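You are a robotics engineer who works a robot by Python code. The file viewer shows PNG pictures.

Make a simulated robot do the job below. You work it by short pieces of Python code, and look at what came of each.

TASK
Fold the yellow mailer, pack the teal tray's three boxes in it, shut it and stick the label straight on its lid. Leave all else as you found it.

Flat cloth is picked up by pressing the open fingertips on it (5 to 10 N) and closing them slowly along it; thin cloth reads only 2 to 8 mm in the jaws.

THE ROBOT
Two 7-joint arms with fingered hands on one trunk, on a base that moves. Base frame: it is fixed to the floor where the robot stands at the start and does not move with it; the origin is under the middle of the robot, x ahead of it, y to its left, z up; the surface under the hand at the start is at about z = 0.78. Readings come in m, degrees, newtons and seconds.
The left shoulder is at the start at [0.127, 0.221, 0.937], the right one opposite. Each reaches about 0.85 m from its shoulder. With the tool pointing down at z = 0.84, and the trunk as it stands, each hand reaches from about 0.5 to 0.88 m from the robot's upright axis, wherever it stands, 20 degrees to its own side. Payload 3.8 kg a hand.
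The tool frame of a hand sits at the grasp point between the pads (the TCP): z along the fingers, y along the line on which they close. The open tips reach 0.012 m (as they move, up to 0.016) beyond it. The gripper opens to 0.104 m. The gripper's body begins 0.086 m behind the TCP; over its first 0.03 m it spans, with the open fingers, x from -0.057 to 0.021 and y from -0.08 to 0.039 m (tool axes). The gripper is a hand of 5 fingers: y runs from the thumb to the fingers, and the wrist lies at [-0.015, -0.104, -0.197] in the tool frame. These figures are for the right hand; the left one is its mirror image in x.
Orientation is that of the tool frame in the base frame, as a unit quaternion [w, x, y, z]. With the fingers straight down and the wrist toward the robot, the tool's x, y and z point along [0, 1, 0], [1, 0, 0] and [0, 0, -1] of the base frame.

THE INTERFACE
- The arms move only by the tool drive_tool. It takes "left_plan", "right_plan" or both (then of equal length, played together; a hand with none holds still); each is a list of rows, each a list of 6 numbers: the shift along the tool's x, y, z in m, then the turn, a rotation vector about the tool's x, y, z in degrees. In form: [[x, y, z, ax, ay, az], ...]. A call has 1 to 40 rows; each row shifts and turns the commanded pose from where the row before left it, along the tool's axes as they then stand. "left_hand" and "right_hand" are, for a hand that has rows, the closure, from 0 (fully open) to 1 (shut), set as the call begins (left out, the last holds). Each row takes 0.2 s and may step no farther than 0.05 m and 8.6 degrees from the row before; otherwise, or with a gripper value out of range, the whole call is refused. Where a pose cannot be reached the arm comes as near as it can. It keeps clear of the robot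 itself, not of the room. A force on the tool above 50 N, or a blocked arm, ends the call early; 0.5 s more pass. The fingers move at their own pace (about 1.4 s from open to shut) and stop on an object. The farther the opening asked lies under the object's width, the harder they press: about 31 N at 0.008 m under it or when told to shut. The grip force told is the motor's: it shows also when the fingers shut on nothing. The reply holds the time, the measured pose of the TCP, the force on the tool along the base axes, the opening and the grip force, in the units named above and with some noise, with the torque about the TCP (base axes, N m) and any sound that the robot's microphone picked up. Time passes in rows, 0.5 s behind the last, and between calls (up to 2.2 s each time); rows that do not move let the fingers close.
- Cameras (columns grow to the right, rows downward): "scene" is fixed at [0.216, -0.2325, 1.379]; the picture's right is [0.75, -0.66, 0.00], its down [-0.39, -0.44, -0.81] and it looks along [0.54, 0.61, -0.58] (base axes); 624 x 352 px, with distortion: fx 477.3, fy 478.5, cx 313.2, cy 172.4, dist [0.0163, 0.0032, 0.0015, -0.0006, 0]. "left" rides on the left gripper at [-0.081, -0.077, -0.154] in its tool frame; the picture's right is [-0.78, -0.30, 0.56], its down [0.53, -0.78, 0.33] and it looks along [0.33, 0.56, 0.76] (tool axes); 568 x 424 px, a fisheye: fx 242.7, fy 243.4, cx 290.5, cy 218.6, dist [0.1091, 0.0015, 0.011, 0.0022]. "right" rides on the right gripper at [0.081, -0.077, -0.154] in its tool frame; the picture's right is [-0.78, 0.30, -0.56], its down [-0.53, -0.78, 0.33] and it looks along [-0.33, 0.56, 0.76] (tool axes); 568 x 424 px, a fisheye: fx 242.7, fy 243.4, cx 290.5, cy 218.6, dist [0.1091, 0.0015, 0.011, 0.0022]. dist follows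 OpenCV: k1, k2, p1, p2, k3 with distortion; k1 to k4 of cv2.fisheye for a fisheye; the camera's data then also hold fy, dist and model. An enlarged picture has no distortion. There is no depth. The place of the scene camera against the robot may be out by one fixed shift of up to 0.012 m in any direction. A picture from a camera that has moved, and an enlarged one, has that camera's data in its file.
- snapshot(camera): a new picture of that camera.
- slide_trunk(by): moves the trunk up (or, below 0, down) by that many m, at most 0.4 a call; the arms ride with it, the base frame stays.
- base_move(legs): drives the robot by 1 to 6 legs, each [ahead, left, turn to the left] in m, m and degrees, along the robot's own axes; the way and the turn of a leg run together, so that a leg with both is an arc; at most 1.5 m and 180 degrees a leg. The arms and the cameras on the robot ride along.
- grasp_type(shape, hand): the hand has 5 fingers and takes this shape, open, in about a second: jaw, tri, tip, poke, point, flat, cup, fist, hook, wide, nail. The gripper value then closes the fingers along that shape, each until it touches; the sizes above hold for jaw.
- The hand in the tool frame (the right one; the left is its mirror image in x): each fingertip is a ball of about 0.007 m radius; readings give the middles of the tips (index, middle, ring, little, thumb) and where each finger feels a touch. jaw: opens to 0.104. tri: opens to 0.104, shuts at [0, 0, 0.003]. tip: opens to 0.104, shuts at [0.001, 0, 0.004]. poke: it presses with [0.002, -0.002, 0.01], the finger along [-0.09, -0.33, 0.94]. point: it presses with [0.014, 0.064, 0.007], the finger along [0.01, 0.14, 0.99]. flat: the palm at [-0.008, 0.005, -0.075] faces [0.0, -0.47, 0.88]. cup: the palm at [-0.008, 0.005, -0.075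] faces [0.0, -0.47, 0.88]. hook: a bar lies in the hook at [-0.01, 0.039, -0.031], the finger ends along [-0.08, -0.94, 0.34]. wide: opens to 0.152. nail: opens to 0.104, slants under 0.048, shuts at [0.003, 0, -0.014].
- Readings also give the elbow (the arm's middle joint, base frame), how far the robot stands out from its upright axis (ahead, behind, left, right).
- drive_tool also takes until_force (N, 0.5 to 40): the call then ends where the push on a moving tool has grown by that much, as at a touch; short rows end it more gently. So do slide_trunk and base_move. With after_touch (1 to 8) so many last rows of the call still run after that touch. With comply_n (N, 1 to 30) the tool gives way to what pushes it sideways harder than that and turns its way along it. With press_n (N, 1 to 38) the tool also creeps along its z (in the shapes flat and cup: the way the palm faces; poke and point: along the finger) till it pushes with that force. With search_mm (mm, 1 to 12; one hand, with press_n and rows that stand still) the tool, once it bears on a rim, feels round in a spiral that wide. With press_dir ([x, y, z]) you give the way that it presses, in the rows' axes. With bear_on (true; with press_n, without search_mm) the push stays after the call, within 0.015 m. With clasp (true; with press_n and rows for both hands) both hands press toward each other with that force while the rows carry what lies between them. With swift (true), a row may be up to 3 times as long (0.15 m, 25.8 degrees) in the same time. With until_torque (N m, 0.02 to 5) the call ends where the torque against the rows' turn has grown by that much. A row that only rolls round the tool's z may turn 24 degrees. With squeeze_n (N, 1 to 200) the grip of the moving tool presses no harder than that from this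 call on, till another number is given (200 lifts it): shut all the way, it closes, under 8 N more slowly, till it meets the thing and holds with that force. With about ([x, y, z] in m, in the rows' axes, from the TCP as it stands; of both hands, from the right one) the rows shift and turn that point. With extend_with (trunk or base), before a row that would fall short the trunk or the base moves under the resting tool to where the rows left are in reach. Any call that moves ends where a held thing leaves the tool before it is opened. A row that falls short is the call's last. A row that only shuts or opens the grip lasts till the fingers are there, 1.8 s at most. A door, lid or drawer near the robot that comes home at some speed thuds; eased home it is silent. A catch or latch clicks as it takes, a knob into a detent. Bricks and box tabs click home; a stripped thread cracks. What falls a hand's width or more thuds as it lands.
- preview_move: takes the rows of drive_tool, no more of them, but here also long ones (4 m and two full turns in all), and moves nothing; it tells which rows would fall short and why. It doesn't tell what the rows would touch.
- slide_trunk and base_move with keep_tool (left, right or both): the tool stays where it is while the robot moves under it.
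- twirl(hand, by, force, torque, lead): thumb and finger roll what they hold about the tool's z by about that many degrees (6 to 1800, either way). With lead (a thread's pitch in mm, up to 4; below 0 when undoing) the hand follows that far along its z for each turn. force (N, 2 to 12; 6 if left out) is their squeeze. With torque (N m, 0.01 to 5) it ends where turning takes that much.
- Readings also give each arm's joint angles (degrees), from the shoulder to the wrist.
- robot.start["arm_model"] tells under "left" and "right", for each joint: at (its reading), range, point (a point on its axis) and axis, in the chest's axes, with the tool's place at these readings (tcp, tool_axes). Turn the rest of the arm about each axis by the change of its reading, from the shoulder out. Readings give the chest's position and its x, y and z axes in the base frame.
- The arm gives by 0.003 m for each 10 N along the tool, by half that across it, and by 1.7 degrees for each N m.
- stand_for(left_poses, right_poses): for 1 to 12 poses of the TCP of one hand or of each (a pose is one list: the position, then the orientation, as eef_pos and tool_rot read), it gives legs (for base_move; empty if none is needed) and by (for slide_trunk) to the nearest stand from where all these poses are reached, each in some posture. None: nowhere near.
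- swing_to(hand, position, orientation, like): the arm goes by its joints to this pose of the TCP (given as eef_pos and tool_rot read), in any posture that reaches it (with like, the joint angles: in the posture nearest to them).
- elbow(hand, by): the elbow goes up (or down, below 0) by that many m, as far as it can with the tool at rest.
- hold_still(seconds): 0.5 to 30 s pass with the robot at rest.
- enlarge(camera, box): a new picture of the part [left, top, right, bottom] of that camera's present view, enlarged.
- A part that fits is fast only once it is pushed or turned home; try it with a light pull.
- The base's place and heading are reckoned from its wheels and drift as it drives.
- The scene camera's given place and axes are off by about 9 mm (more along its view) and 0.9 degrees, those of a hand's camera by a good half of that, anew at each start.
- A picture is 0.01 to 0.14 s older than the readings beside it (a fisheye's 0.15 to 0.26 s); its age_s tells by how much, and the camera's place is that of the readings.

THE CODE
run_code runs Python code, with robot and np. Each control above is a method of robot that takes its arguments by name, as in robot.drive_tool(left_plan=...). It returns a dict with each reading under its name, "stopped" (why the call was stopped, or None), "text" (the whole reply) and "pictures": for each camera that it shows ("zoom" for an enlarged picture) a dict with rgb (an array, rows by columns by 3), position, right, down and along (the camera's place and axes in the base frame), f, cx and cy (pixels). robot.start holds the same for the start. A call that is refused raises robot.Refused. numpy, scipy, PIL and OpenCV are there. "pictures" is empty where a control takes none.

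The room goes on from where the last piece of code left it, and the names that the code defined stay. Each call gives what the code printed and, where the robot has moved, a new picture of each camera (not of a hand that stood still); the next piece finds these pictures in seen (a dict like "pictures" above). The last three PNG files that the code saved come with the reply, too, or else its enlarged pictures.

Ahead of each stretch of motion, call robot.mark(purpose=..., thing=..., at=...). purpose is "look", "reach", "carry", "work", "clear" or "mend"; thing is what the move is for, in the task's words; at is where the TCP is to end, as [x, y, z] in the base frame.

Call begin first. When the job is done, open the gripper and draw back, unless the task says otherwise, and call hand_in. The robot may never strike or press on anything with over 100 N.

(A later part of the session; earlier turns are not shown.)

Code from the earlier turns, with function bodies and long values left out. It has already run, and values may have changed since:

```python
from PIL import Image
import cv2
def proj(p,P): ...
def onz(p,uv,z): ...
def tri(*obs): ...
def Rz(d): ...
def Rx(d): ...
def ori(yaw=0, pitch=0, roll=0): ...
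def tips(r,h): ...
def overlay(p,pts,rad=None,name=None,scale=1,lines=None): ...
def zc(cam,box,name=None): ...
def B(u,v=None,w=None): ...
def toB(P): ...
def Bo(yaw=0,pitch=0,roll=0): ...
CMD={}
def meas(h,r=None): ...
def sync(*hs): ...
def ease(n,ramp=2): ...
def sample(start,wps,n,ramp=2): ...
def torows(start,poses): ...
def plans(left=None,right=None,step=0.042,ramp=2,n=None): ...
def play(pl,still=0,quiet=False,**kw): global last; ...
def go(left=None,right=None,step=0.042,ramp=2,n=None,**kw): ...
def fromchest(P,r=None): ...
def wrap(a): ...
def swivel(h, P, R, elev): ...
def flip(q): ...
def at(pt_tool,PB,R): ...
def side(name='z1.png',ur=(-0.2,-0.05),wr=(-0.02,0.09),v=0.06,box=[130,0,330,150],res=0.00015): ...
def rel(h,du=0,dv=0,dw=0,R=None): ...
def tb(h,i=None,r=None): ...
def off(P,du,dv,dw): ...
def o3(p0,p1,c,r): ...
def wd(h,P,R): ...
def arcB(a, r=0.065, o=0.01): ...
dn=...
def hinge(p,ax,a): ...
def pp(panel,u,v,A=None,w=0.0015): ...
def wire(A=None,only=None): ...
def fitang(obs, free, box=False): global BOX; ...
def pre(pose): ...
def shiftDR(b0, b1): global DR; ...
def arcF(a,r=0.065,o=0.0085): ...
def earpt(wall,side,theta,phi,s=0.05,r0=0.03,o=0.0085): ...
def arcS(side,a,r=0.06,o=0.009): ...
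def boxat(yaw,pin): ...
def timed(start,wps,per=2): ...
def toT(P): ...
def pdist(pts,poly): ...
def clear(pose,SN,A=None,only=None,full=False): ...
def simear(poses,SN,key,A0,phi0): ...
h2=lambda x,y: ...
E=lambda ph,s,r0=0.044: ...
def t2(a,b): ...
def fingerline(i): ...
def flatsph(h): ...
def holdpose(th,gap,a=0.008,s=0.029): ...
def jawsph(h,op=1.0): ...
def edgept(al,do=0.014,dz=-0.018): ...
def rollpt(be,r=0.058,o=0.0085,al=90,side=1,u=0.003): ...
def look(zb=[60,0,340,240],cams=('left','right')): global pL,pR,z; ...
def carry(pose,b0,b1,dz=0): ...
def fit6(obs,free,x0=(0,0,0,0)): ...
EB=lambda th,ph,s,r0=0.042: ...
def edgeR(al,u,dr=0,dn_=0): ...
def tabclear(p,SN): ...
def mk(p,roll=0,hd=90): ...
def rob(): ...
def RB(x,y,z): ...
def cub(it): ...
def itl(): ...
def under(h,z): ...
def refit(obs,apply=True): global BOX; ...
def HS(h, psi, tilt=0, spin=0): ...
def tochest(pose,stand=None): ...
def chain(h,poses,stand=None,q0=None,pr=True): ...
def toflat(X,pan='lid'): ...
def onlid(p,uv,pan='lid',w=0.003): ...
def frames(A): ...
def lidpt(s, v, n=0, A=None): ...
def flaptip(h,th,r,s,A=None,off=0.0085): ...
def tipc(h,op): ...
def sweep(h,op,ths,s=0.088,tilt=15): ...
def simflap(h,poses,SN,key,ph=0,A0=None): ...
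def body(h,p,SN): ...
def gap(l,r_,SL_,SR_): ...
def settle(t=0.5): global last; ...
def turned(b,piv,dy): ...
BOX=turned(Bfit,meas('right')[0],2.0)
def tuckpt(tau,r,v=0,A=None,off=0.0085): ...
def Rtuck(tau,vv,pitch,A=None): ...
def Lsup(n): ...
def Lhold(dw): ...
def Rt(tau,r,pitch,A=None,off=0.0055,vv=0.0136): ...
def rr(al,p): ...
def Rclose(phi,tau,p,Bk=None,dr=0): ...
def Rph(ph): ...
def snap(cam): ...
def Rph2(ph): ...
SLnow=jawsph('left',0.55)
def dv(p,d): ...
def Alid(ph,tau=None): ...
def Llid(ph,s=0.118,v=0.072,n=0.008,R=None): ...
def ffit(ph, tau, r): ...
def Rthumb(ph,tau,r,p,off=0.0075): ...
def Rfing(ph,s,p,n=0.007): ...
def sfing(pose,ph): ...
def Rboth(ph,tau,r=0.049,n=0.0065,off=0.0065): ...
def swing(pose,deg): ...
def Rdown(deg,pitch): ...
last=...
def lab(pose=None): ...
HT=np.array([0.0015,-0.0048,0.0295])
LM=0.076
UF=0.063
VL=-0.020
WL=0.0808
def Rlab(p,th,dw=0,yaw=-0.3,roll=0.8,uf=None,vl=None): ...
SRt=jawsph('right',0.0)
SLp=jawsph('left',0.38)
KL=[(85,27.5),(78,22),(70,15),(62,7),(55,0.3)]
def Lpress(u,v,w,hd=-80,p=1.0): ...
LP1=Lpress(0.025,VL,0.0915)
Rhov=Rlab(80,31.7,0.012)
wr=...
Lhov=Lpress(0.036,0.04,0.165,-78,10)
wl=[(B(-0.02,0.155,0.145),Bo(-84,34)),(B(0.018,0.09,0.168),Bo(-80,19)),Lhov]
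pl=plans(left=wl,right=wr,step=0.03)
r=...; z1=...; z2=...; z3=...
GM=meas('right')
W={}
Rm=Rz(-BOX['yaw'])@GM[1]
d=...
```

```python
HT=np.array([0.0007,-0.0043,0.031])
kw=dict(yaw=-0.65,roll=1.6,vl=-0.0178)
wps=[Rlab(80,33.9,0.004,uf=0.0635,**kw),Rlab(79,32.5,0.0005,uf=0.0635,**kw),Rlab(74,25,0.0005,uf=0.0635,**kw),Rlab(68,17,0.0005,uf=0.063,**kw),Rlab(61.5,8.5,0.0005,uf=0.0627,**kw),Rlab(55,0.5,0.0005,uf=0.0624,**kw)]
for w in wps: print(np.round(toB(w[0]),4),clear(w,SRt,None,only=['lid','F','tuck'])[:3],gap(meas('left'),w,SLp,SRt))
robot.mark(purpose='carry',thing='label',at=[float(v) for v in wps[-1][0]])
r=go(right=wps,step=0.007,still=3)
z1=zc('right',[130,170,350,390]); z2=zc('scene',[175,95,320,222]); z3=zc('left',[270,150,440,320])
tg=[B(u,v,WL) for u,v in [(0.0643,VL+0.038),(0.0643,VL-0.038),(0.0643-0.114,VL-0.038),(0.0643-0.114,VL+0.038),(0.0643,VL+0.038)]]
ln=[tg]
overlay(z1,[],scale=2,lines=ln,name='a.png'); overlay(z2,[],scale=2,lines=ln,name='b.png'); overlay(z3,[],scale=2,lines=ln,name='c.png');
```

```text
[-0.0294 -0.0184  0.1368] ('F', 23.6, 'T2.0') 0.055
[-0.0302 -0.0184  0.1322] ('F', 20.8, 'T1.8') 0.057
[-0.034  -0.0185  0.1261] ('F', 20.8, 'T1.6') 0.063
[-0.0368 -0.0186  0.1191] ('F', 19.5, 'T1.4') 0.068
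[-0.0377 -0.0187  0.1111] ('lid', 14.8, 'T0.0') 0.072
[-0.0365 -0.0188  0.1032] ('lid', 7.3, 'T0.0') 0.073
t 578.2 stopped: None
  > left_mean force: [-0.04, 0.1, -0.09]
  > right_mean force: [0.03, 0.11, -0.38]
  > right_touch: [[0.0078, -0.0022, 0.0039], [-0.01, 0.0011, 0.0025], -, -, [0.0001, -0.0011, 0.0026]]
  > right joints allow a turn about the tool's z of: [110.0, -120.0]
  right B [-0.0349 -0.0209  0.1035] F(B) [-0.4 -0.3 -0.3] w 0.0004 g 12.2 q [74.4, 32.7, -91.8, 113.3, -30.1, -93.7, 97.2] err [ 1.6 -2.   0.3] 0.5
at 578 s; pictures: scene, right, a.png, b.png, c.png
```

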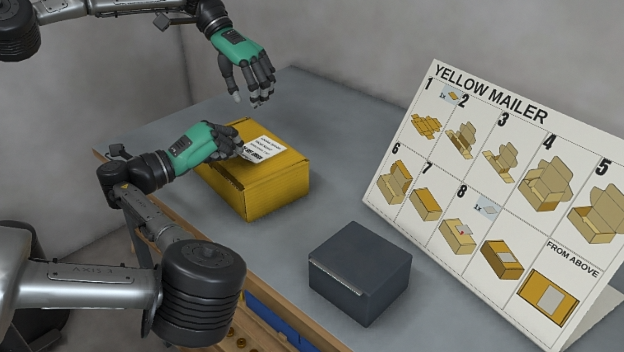

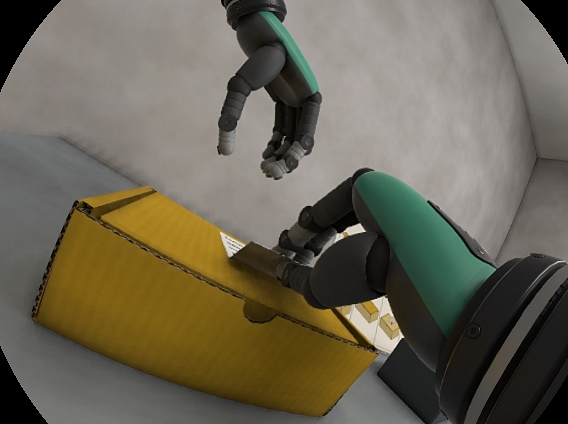

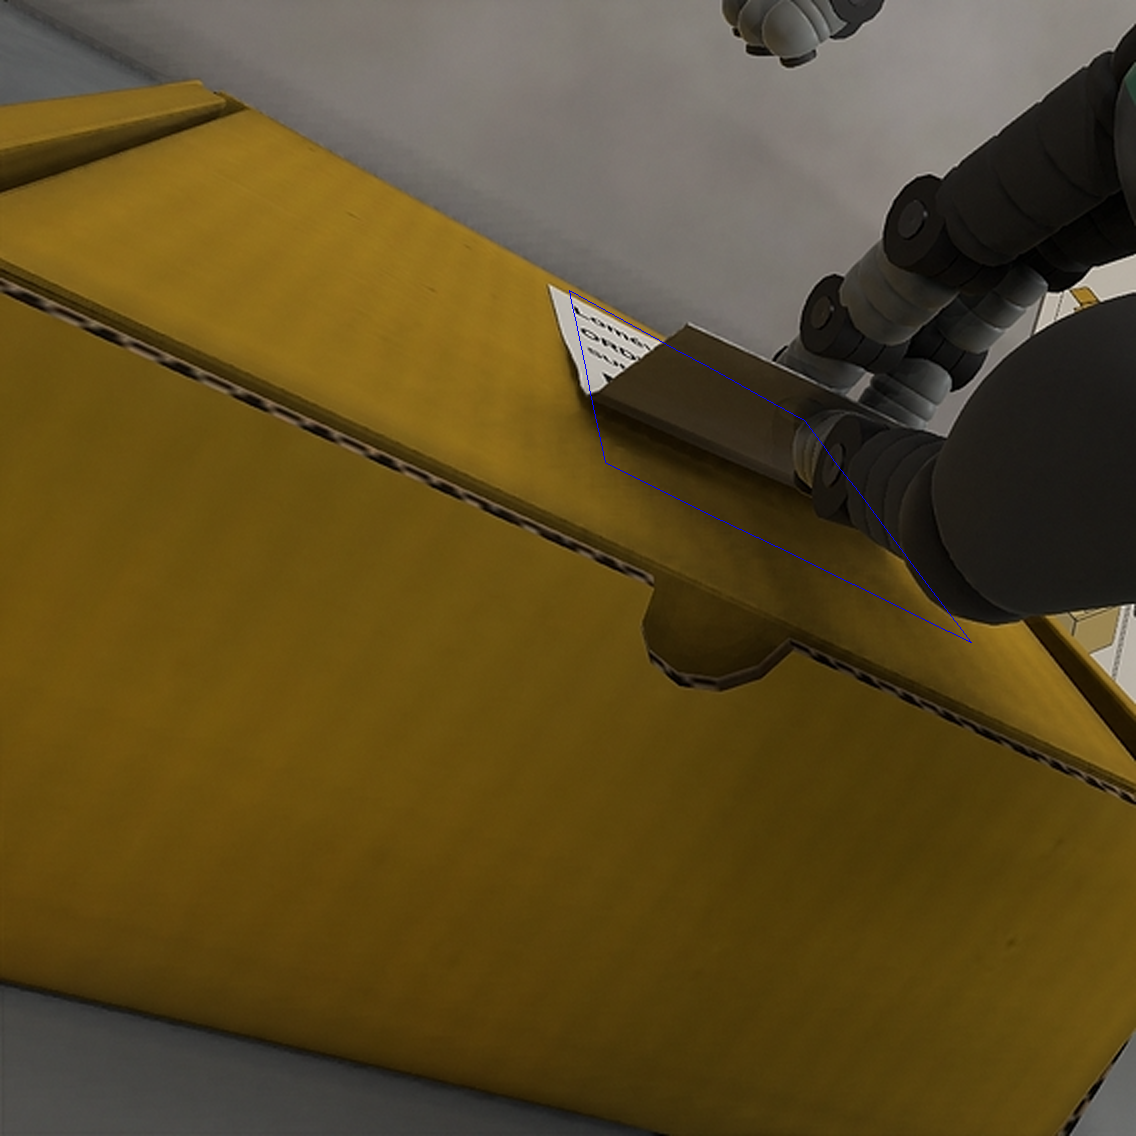

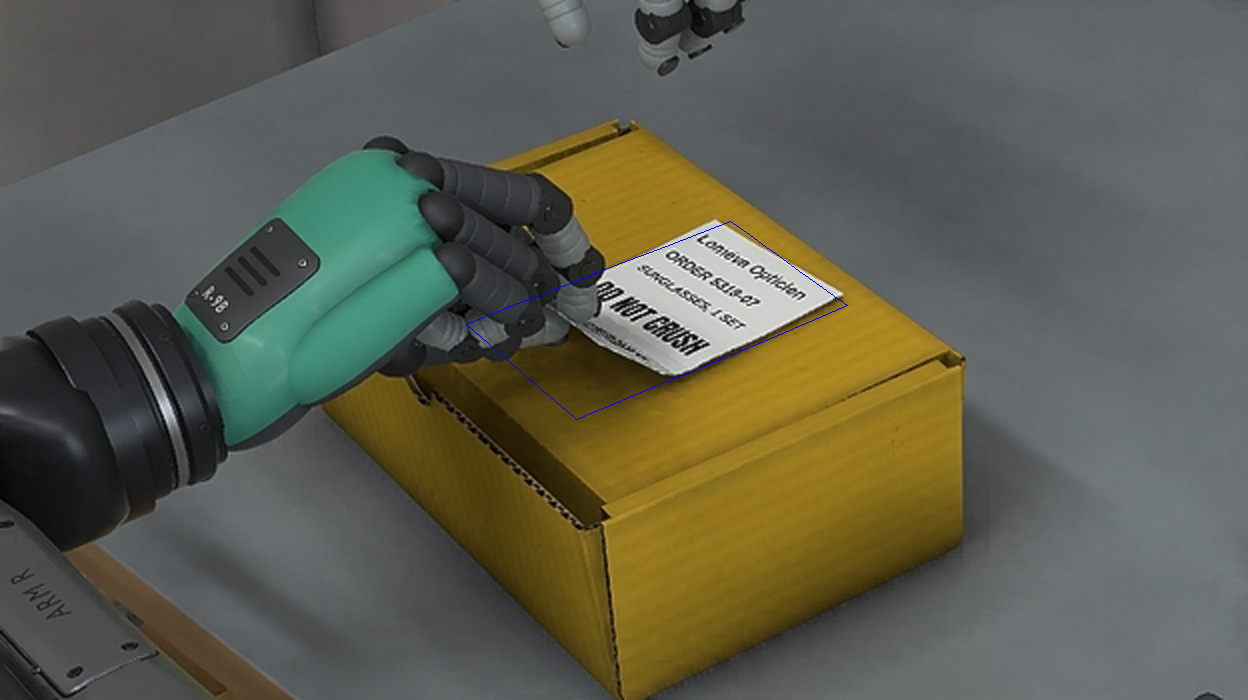

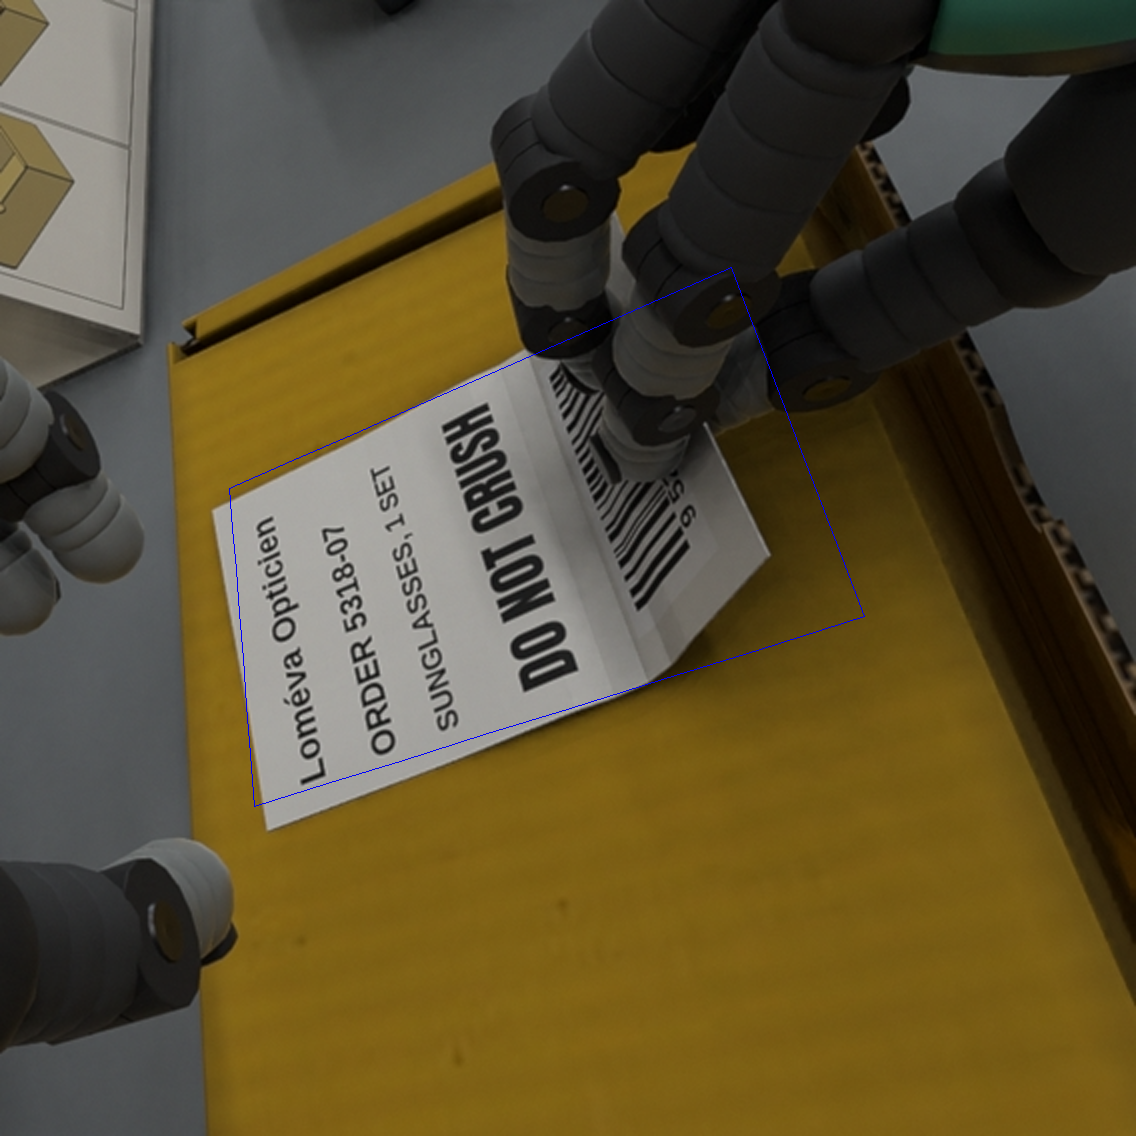

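```python
GM=meas('right'); W={}
for k,ob in {'FL':[(z1,(549,285)),(z2,(714,219)),(z3,(268,830))],'FR':[(z2,(843,295)),(z3,(213,510))],'HL':[(z1,(589,396)),(z3,(650,683))],'NL':[(z1,(688,325)),(z3,(770,553))],'HR':[(z2,(676,376)),(z3,(522,351))]}.items():
    X,e=tri(*[(p,h2(*uv)) for p,uv in ob]); W[k]=X; print(k,toB(X),e,'tool',GM[1].T@(X-GM[0]))
d=toB(W['FL'])-toB(W['HL']); print('side edge yaw',np.degrees(np.arctan2(d[1],d[0])))
d=toB(W['FL'])-toB(W['FR']); print('far edge yaw',np.degrees(np.arctan2(-d[0],d[1])),'roll',np.degrees(d[2]/0.076))
print(last['right_fingertips'])
```

```text
FL [0.0613 0.0235 0.0803] [0.0003, 0.0005, 0.0006] tool [0.0457 0.0348 0.092 ]
FR [ 0.0672 -0.0525  0.0821] [0.0008, 0.0008] tool [-0.0301  0.0422  0.0959]
HL [-0.0147  0.0174  0.0796] [0.0001, 0.0001] tool [ 0.038  -0.0093  0.0302]
NL [-0.0431  0.0163  0.1047] [0.0005, 0.0005] tool [ 0.037  -0.005  -0.0075]
HR [-0.0087 -0.0585  0.082 ] [0.0008, 0.0008] tool [-0.0377 -0.0013  0.0338]
side edge yaw 4.647862895954569
far edge yaw 4.493889540588439 roll -1.33662882780788
[[0.0093, 0.0034, 0.0033], [-0.0098, 0.006, 0.0028], [-0.0256, -0.0057, -0.0655], [-0.036, -0.0046, -0.0707], [-0.001, -0.0061, 0.0018]]
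at 578 s; pictures: none, as the robot has not moved
```

```python
def turnabout(pose,PB,yaw,roll=0,d=(0,0,0)):
    H=B(*PB); Rr=Rz(BOX['yaw'])@Rx(roll)@Rz(yaw)@Rz(-BOX['yaw']); return (H+Rr@(pose[0]-H)+Rz(BOX['yaw'])@np.array(d),Rr@pose[1])
tgt=turnabout(CMD['right'],(-0.0117,-0.0205,0.081),-4.3,1.3,(0,0.0005,0.0005))
robot.mark(purpose='carry',thing='label',at=[float(v) for v in tgt[0]])
r=play({'right':sample(CMD['right'],[tgt],4)},still=3)
z1=zc('right',[130,170,350,390]); z2=zc('scene',[175,95,320,222]); z3=zc('left',[270,150,440,320])
overlay(z1,[],scale=2,lines=ln,name='a.png'); overlay(z2,[],scale=2,lines=ln,name='b.png'); overlay(z3,[],scale=2,lines=ln,name='c.png'); print(last['right_fingertips'])
```

```text
t 579.7 stopped: None
  > left_mean force: [0.12, 0.04, -0.24]
  > right_mean force: [-0.4, -0.12, 0.17]
  > right_touch: [[0.0081, -0.0018, 0.0036], [-0.0101, 0.001, 0.0026], -, -, [0.0004, -0.0005, 0.0034]]
  > right joints allow a turn about the tool's z of: [100.0, -130.0]
  right B [-0.0346 -0.0176  0.1028] F(B) [-0.   0.5 -1.2] w 0.0004 g 12.3 q [73.3, 29.3, -90.6, 110.7, -30.4, -98.0, 97.2] err [ 1.7 -0.7 -1. ] 0.3
[[0.0093, 0.0034, 0.0033], [-0.0088, 0.0064, 0.0028], [-0.0256, -0.0057, -0.0655], [-0.036, -0.0046, -0.0707], [-0.001, -0.0061, 0.0018]]
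at 580 s; pictures: scene, right, a.png, b.png, c.png
```

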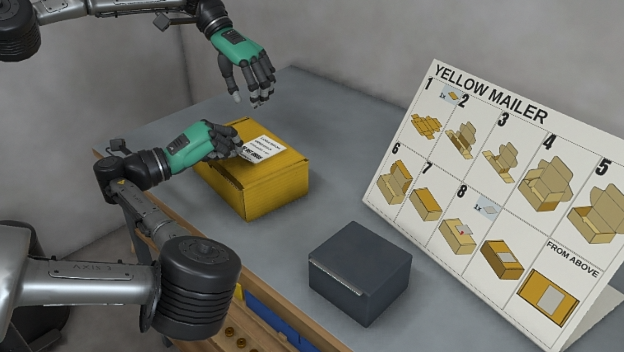

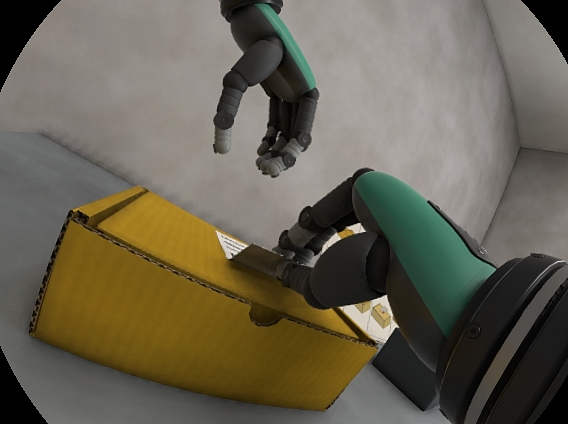

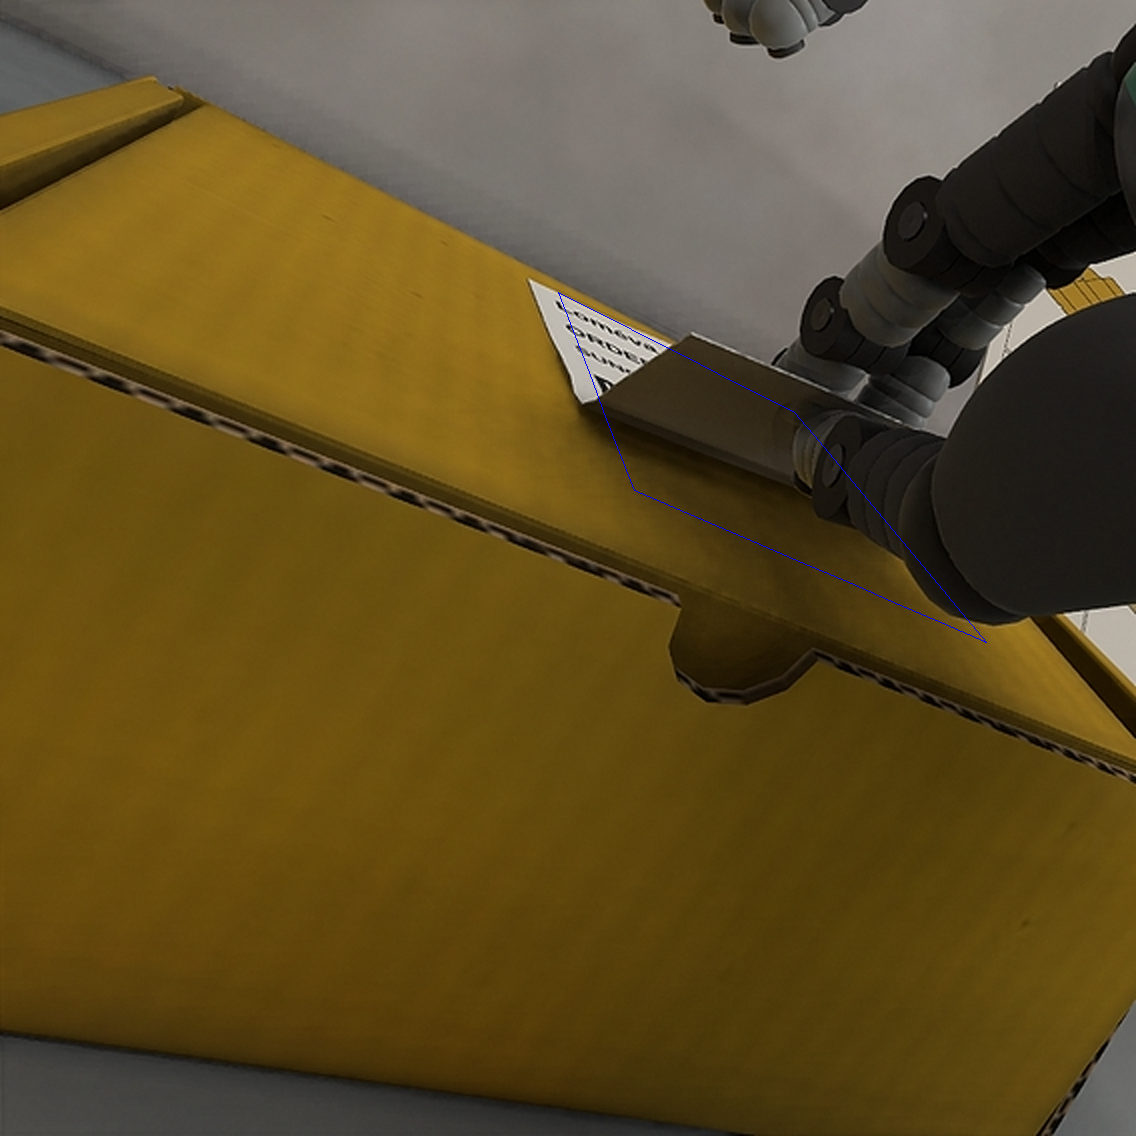

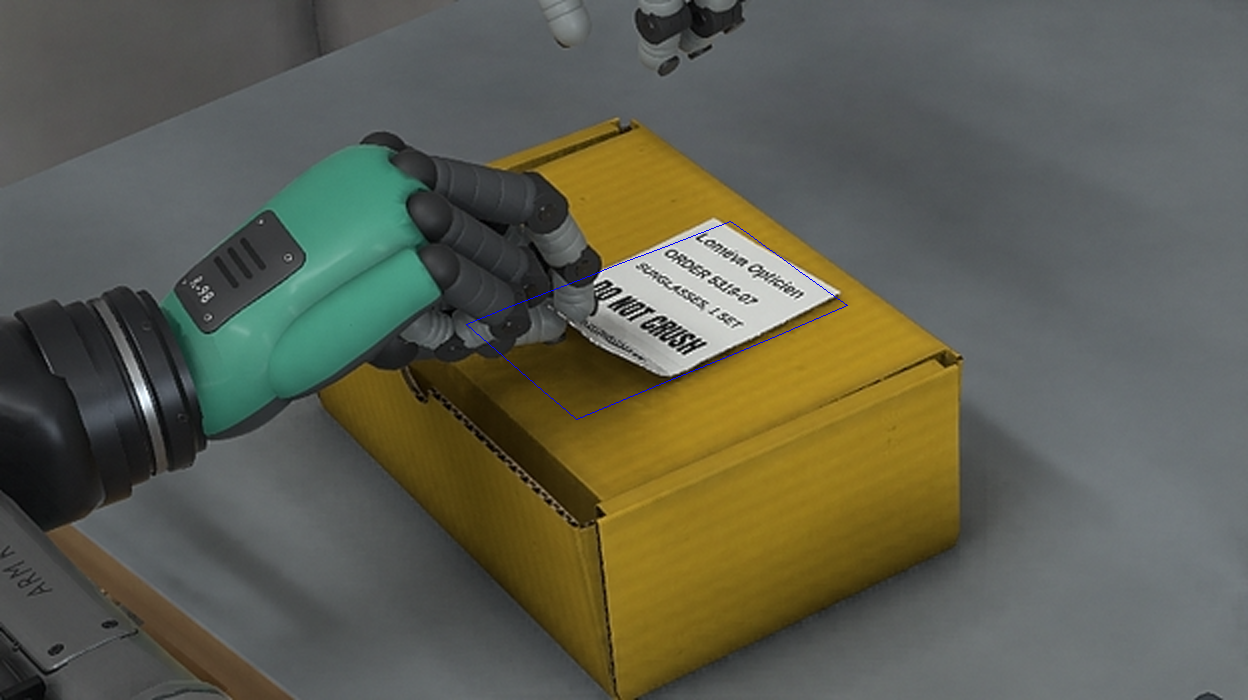

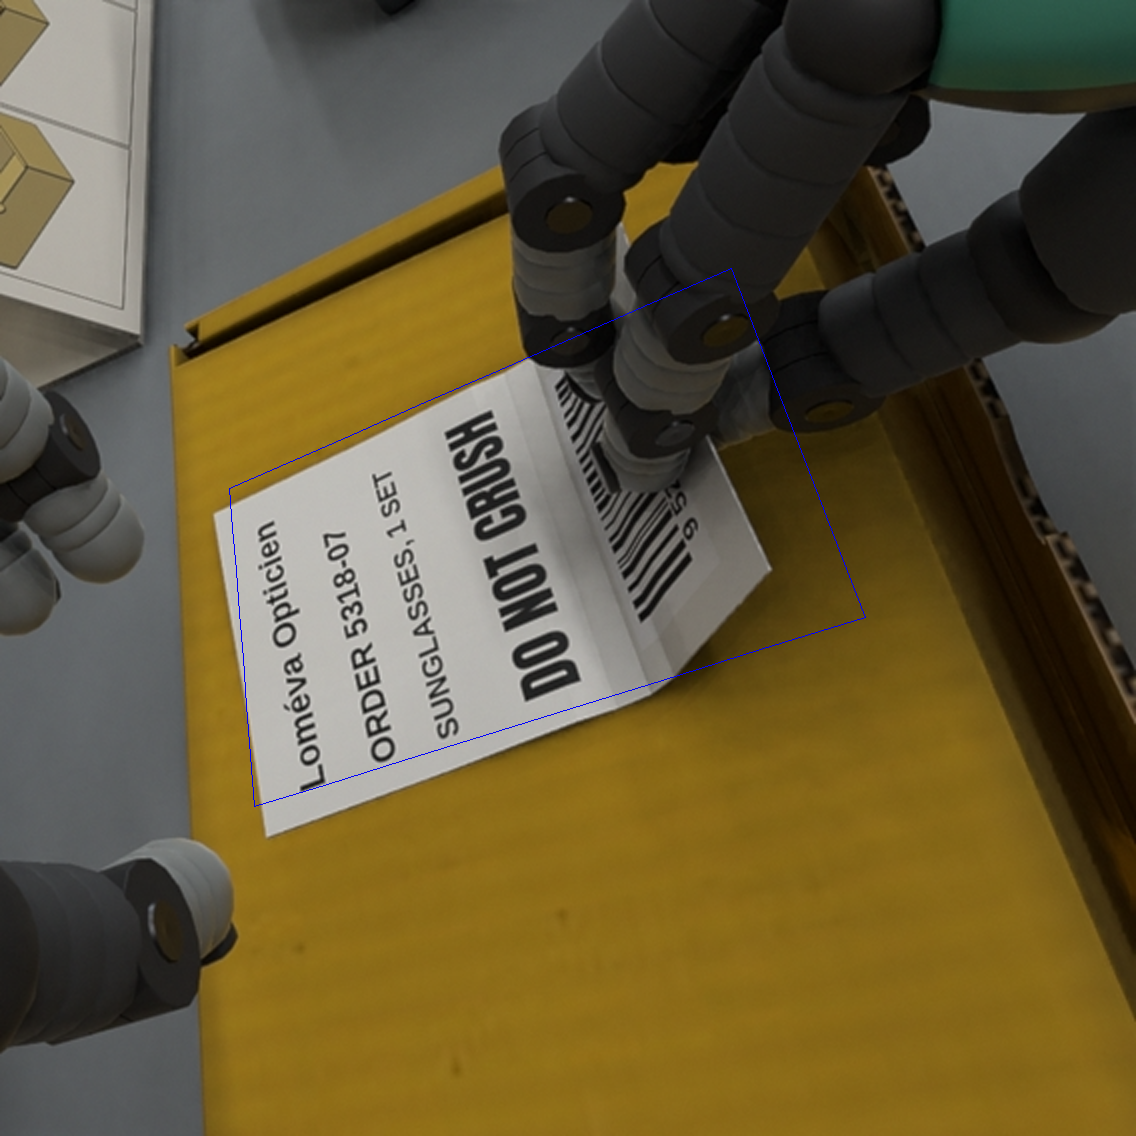

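```python
z4=zc('left',[280,150,490,390])
def rect(p,w=0.0805,res=0.00025,ur=(-0.095,0.095),vr=(-0.13,0.13)):
    us=np.arange(ur[1],ur[0],-res); vs=np.arange(vr[1],vr[0],-res); U,V=np.meshgrid(us,vs,indexing='ij')
    P=BOX['c']+np.stack([U,V,np.full_like(U,w)],-1)@Rz(BOX['yaw']).T
    uv=proj(p,P).astype(np.float32); return cv2.remap(p['rgb'],uv[...,0],uv[...,1],cv2.INTER_CUBIC)
Image.fromarray(np.clip(rect(z4)*1.5,0,255).astype(np.uint8)).save('a.png'); Image.fromarray(rect(z2)).save('b.png')
for k,ob in {'FL':[(z1,(528,280)),(z2,(713,217)),(z3,(267,836))],'FR':[(z2,(840,295)),(z3,(215,514))],'HL':[(z1,(583,404)),(z3,(652,693))],'NL':[(z1,(692,334)),(z3,(772,570))]}.items():
    X,e=tri(*[(p,h2(*uv)) for p,uv in ob]); W[k]=X; print(k,toB(X),e,'tool',meas('right')[1].T@(X-meas('right')[0]))
```

```text
FL [0.0618 0.0256 0.0805] [0.001, 0.0006, 0.001] tool [0.0507 0.0327 0.0895]
FR [ 0.0668 -0.0514  0.0818] [0.001, 0.001] tool [-0.0253  0.0436  0.0965]
HL [-0.0146  0.0204  0.08  ] [0.0009, 0.0009] tool [ 0.0386 -0.0107  0.0276]
NL [-0.0426  0.0197  0.1055] [0.0009, 0.0009] tool [ 0.0366 -0.0058 -0.0099]
at 580 s; pictures: a.png, b.png
```

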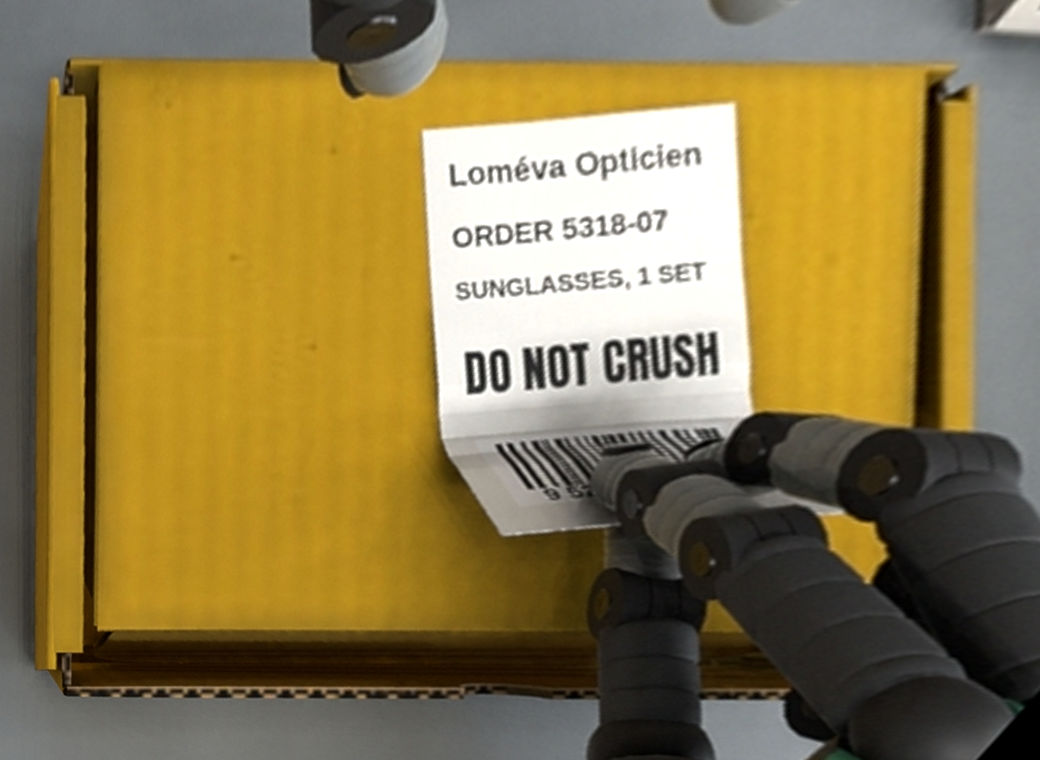

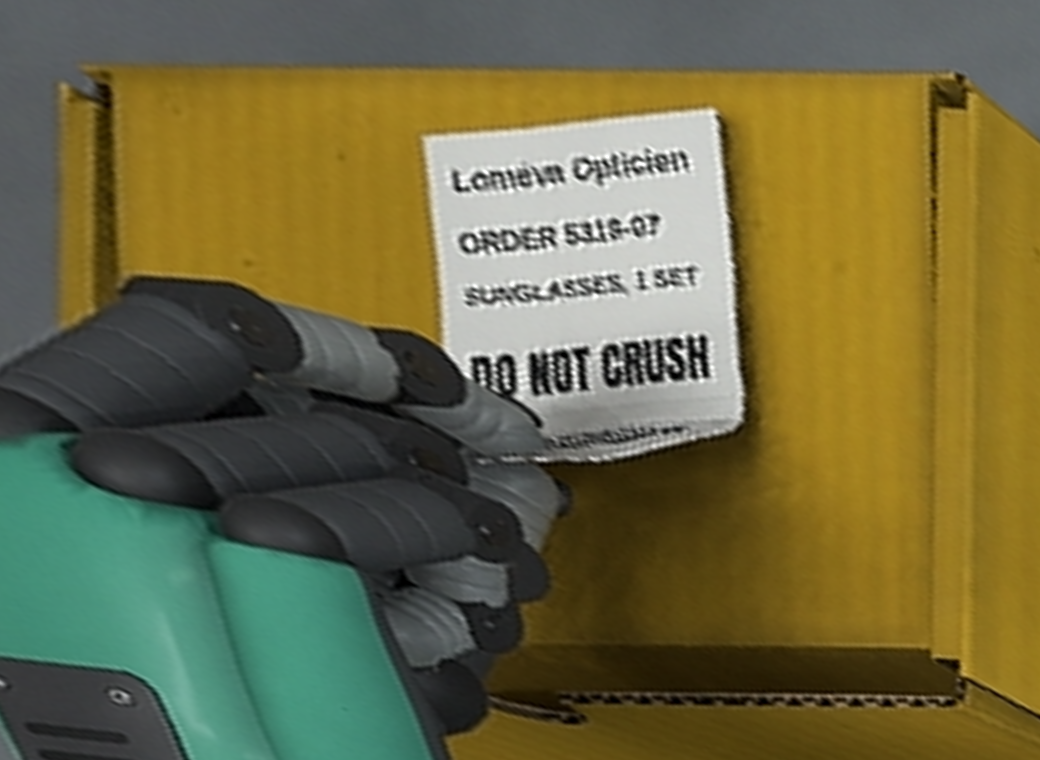

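```python
BOX=dict(c=BOX['c']+Rz(BOX['yaw'])@np.array([0,0.0018,0]),yaw=BOX['yaw']-0.38)
sync('left'); SLo=jawsph('left',1.0)
LH1=Lpress(0.024,-0.019,0.0925,-80,1.5)
print(np.round([toB(LH1[0]+LH1[1]@np.array(t)) for t in [(-0.006,0.059,0.003),(0.011,0.059,0.004),(0.028,0.06,0),(0.043,0.057,-0.019),(0,-0.06,0.002)]],4))
wl=[Lpress(0.028,0.0,0.145,-79,5),Lpress(0.024,-0.019,0.112,-80,1.5),LH1]
pl=plans(left=wl,step=0.016)
print([gap(l,meas('right'),SLo,SRt) for l in pl['left']])
Rm=meas('right')
for d in (0.01,0.02,0.03): print(gap(LH1,(Rm[0]+np.array([0,0,d]),Rm[1]),SLo,SRt))
r=robot.preview_move(left_plan=torows(CMD['left'],pl['left'])); print(r['text'])
```

```text
[[ 0.0283 -0.0782  0.091 ]
 [ 0.0451 -0.0753  0.09  ]
 [ 0.062  -0.0732  0.0941]
 [ 0.0762 -0.0672  0.113 ]
 [ 0.0136  0.04    0.0889]]
[0.075, 0.072, 0.067, 0.063, 0.058, 0.055, 0.053, 0.05, 0.049]
0.045
0.038
0.031
every row is in reach
left fingertips at the last pose, as now bent (base frame): [[0.68, 0.398, 0.869], [0.697, 0.399, 0.869], [0.714, 0.4, 0.873], [0.728, 0.399, 0.885], [0.682, 0.453, 0.868]]
at 580 s; pictures: scene
```

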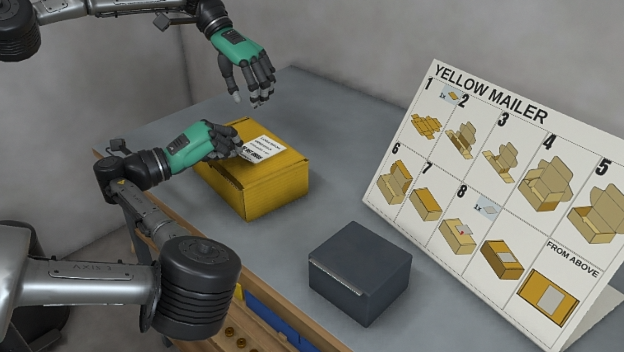

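```python
LH1=Lpress(0.024,-0.019,0.0915,-80,0.6)
wl=[Lpress(0.028,0.0,0.145,-79,5),Lpress(0.024,-0.019,0.112,-80,1.0),LH1]
robot.mark(purpose='mend',thing='lid of the yellow mailer, held while the label is peeled up',at=[float(v) for v in LH1[0]])
r=go(left=wl,step=0.016,left_hand=0,quiet=True)
r=play({'left':[]},still=5,press_n=14,press_dir=dn('left'),bear_on=True)
print(np.round([toB(t) for t in tips(last,'left')],4))
z1=zc('right',[130,170,350,390]); z2=zc('scene',[175,95,320,222]); z3=zc('left',[200,130,440,370])
overlay(z1,[],scale=2,name='a.png'); overlay(z2,[],scale=2,name='b.png'); overlay(z3,[],scale=2,name='c.png');
```

```text
t 583.6 stopped: None
  > left_mean force: [-1.89, 1.91, 10.91]
  > left_touch: [-, [0.0145, 0.0624, 0.0107], -, -, [0.0001, -0.0602, 0.008]]
  > right_mean force: [0.42, -0.83, -0.31]
  > right_touch: [[0.0079, -0.0018, 0.0032], [-0.0105, 0.0006, 0.0034], -, -, [0.0008, -0.0006, 0.0023]]
  > left joints allow a turn about the tool's z of: [0.0, 0.0]
  left B [ 0.026  -0.0189  0.0895] F(B) [-2.8  2.5 14.8] w 0.094 g 0.0 q [103.3, -7.6, -107.2, 18.2, -36.2, 70.6, 106.8] err [0. 0. 0.] 0.0
[[ 0.0298 -0.0788  0.0876]
 [ 0.0461 -0.0758  0.0882]
 [ 0.064  -0.0713  0.0915]
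 [ 0.0789 -0.0672  0.1126]
 [ 0.0152  0.0392  0.0869]]
at 584 s; pictures: scene, left, a.png, b.png, c.png
```

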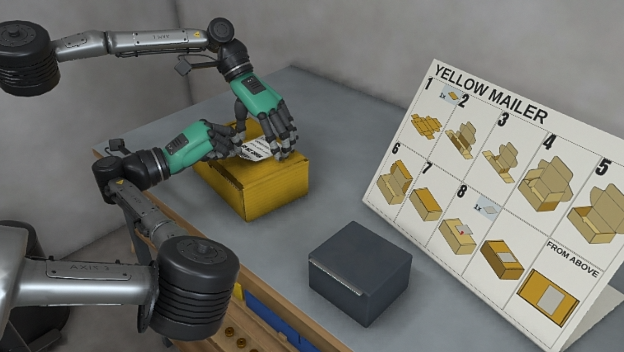

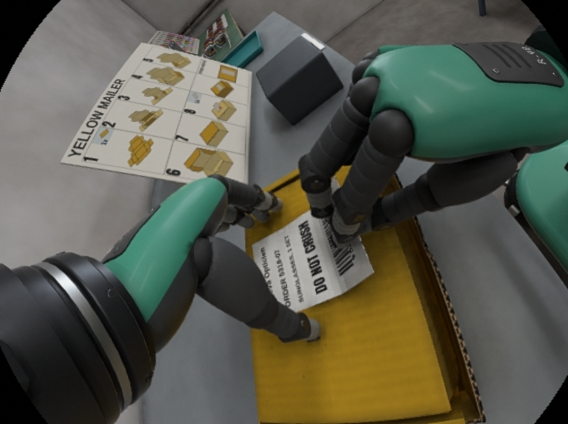

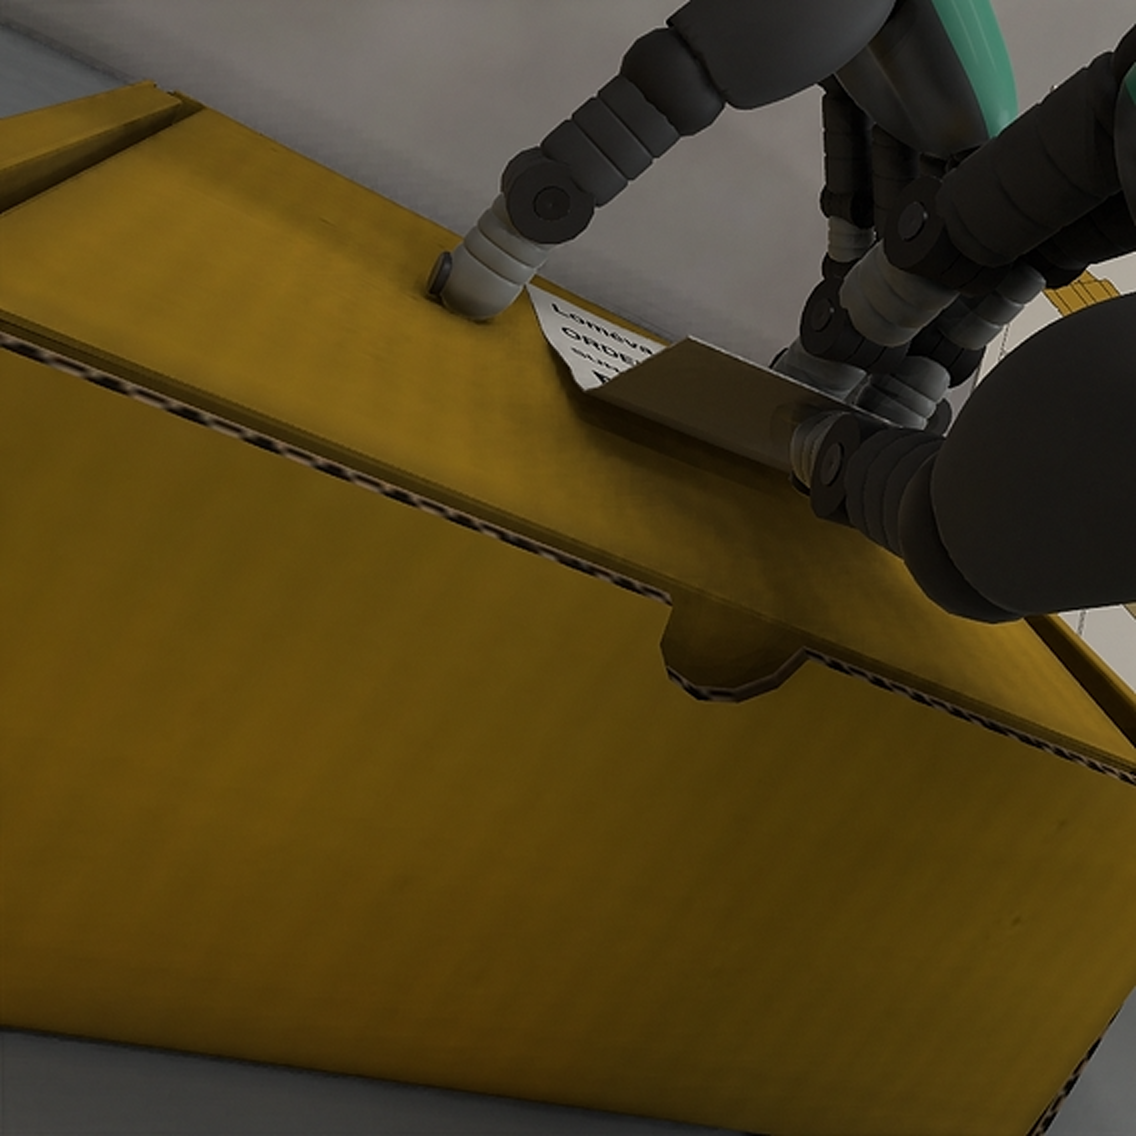

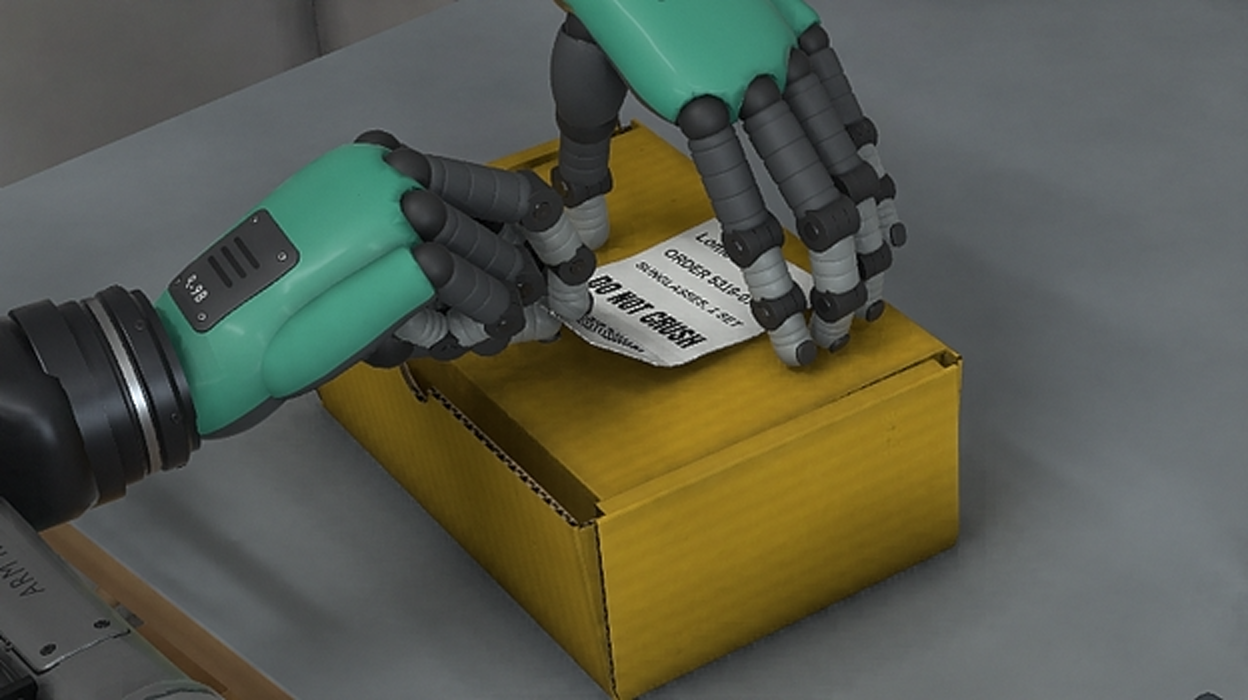

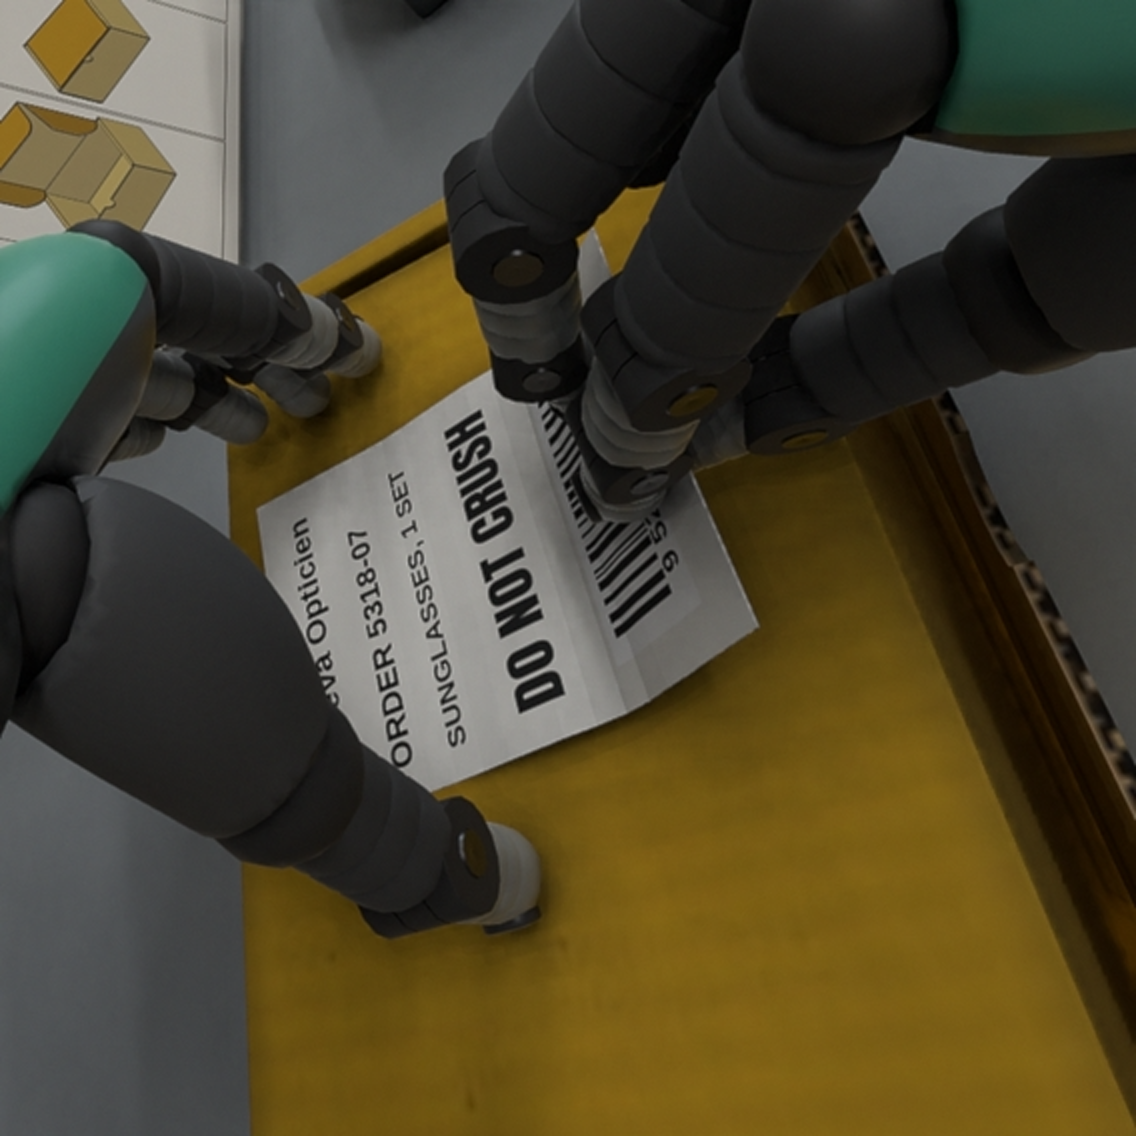

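```python
print(toB(meas('right')[0]),toB(CMD['right'][0]))
for k,ob in {'H2L':[(z1,(543,335)),(z2,(650,250))],'HL':[(z1,(586,391)),(z3,(628,712))],'NL':[(z1,(690,337)),(z3,(759,628))]}.items():
    X,e=tri(*[(p,h2(*uv)) for p,uv in ob]); print(k,toB(X),e)
sync('right'); R0_=CMD['right']; Rr=R0_[1]; c0=toB(R0_[0])
wps=[(B(-0.0335,c0[1],0.112),Rr),(B(-0.027,c0[1],0.1235),Rr),(B(-0.0275,c0[1],0.130),Rr),(B(-0.029,c0[1],0.138),Rr)]
print([gap(meas('left'),w,SLo,SRt) for w in wps])
robot.mark(purpose='mend',thing='label',at=[float(v) for v in wps[-1][0]])
r=go(right=wps,step=0.003,until_force=8,still=2)
print(last['right_fingertips'])
z1=zc('right',[130,170,350,390]); z2=zc('scene',[175,95,320,222]); z3=zc('left',[200,130,440,370])
overlay(z1,[],scale=2,name='a.png'); overlay(z2,[],scale=2,name='b.png'); overlay(z3,[],scale=2,name='c.png');
```

```text
[-0.0366 -0.0209  0.1043] [-0.0362 -0.019   0.1038]
H2L [0.031  0.0211 0.0781] [0.0002, 0.0002]
HL [-0.0131  0.0188  0.0824] [0.0001, 0.0001]
NL [-0.0446  0.0181  0.1056] [0.0002, 0.0002]
[0.044, 0.034, 0.03, 0.026]
t 589.7 stopped: None
  > left_mean force: [-2.28, 2.68, 14.48]
  > left_touch: [-, [0.0135, 0.0609, 0.0119], -, -, [-0.0011, -0.0572, 0.0093]]
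  > right_mean force: [0.0, 0.07, -0.14]
  > right_touch: [[0.0069, -0.0014, 0.0035], [-0.0085, 0.0001, 0.0022], -, -, [0.0011, -0.0011, 0.0032]]
  > right joints allow a turn about the tool's z of: [90.0, -220.0]
  right B [-0.0254 -0.0206  0.139 ] F(B) [-0.5 -0.3 -0.1] w 0.0004 g 12.4 q [76.4, 30.1, -87.9, 112.3, -26.9, -97.4, 94.1] err [3.6 0.3 1. ] 0.1
[[0.0082, 0.0048, 0.0045], [-0.0076, 0.0057, 0.0023], [-0.0256, -0.0057, -0.0655], [-0.036, -0.0046, -0.0707], [-0.0005, -0.006, 0.0022]]
at 591 s; pictures: scene, right, a.png, b.png, c.png
```

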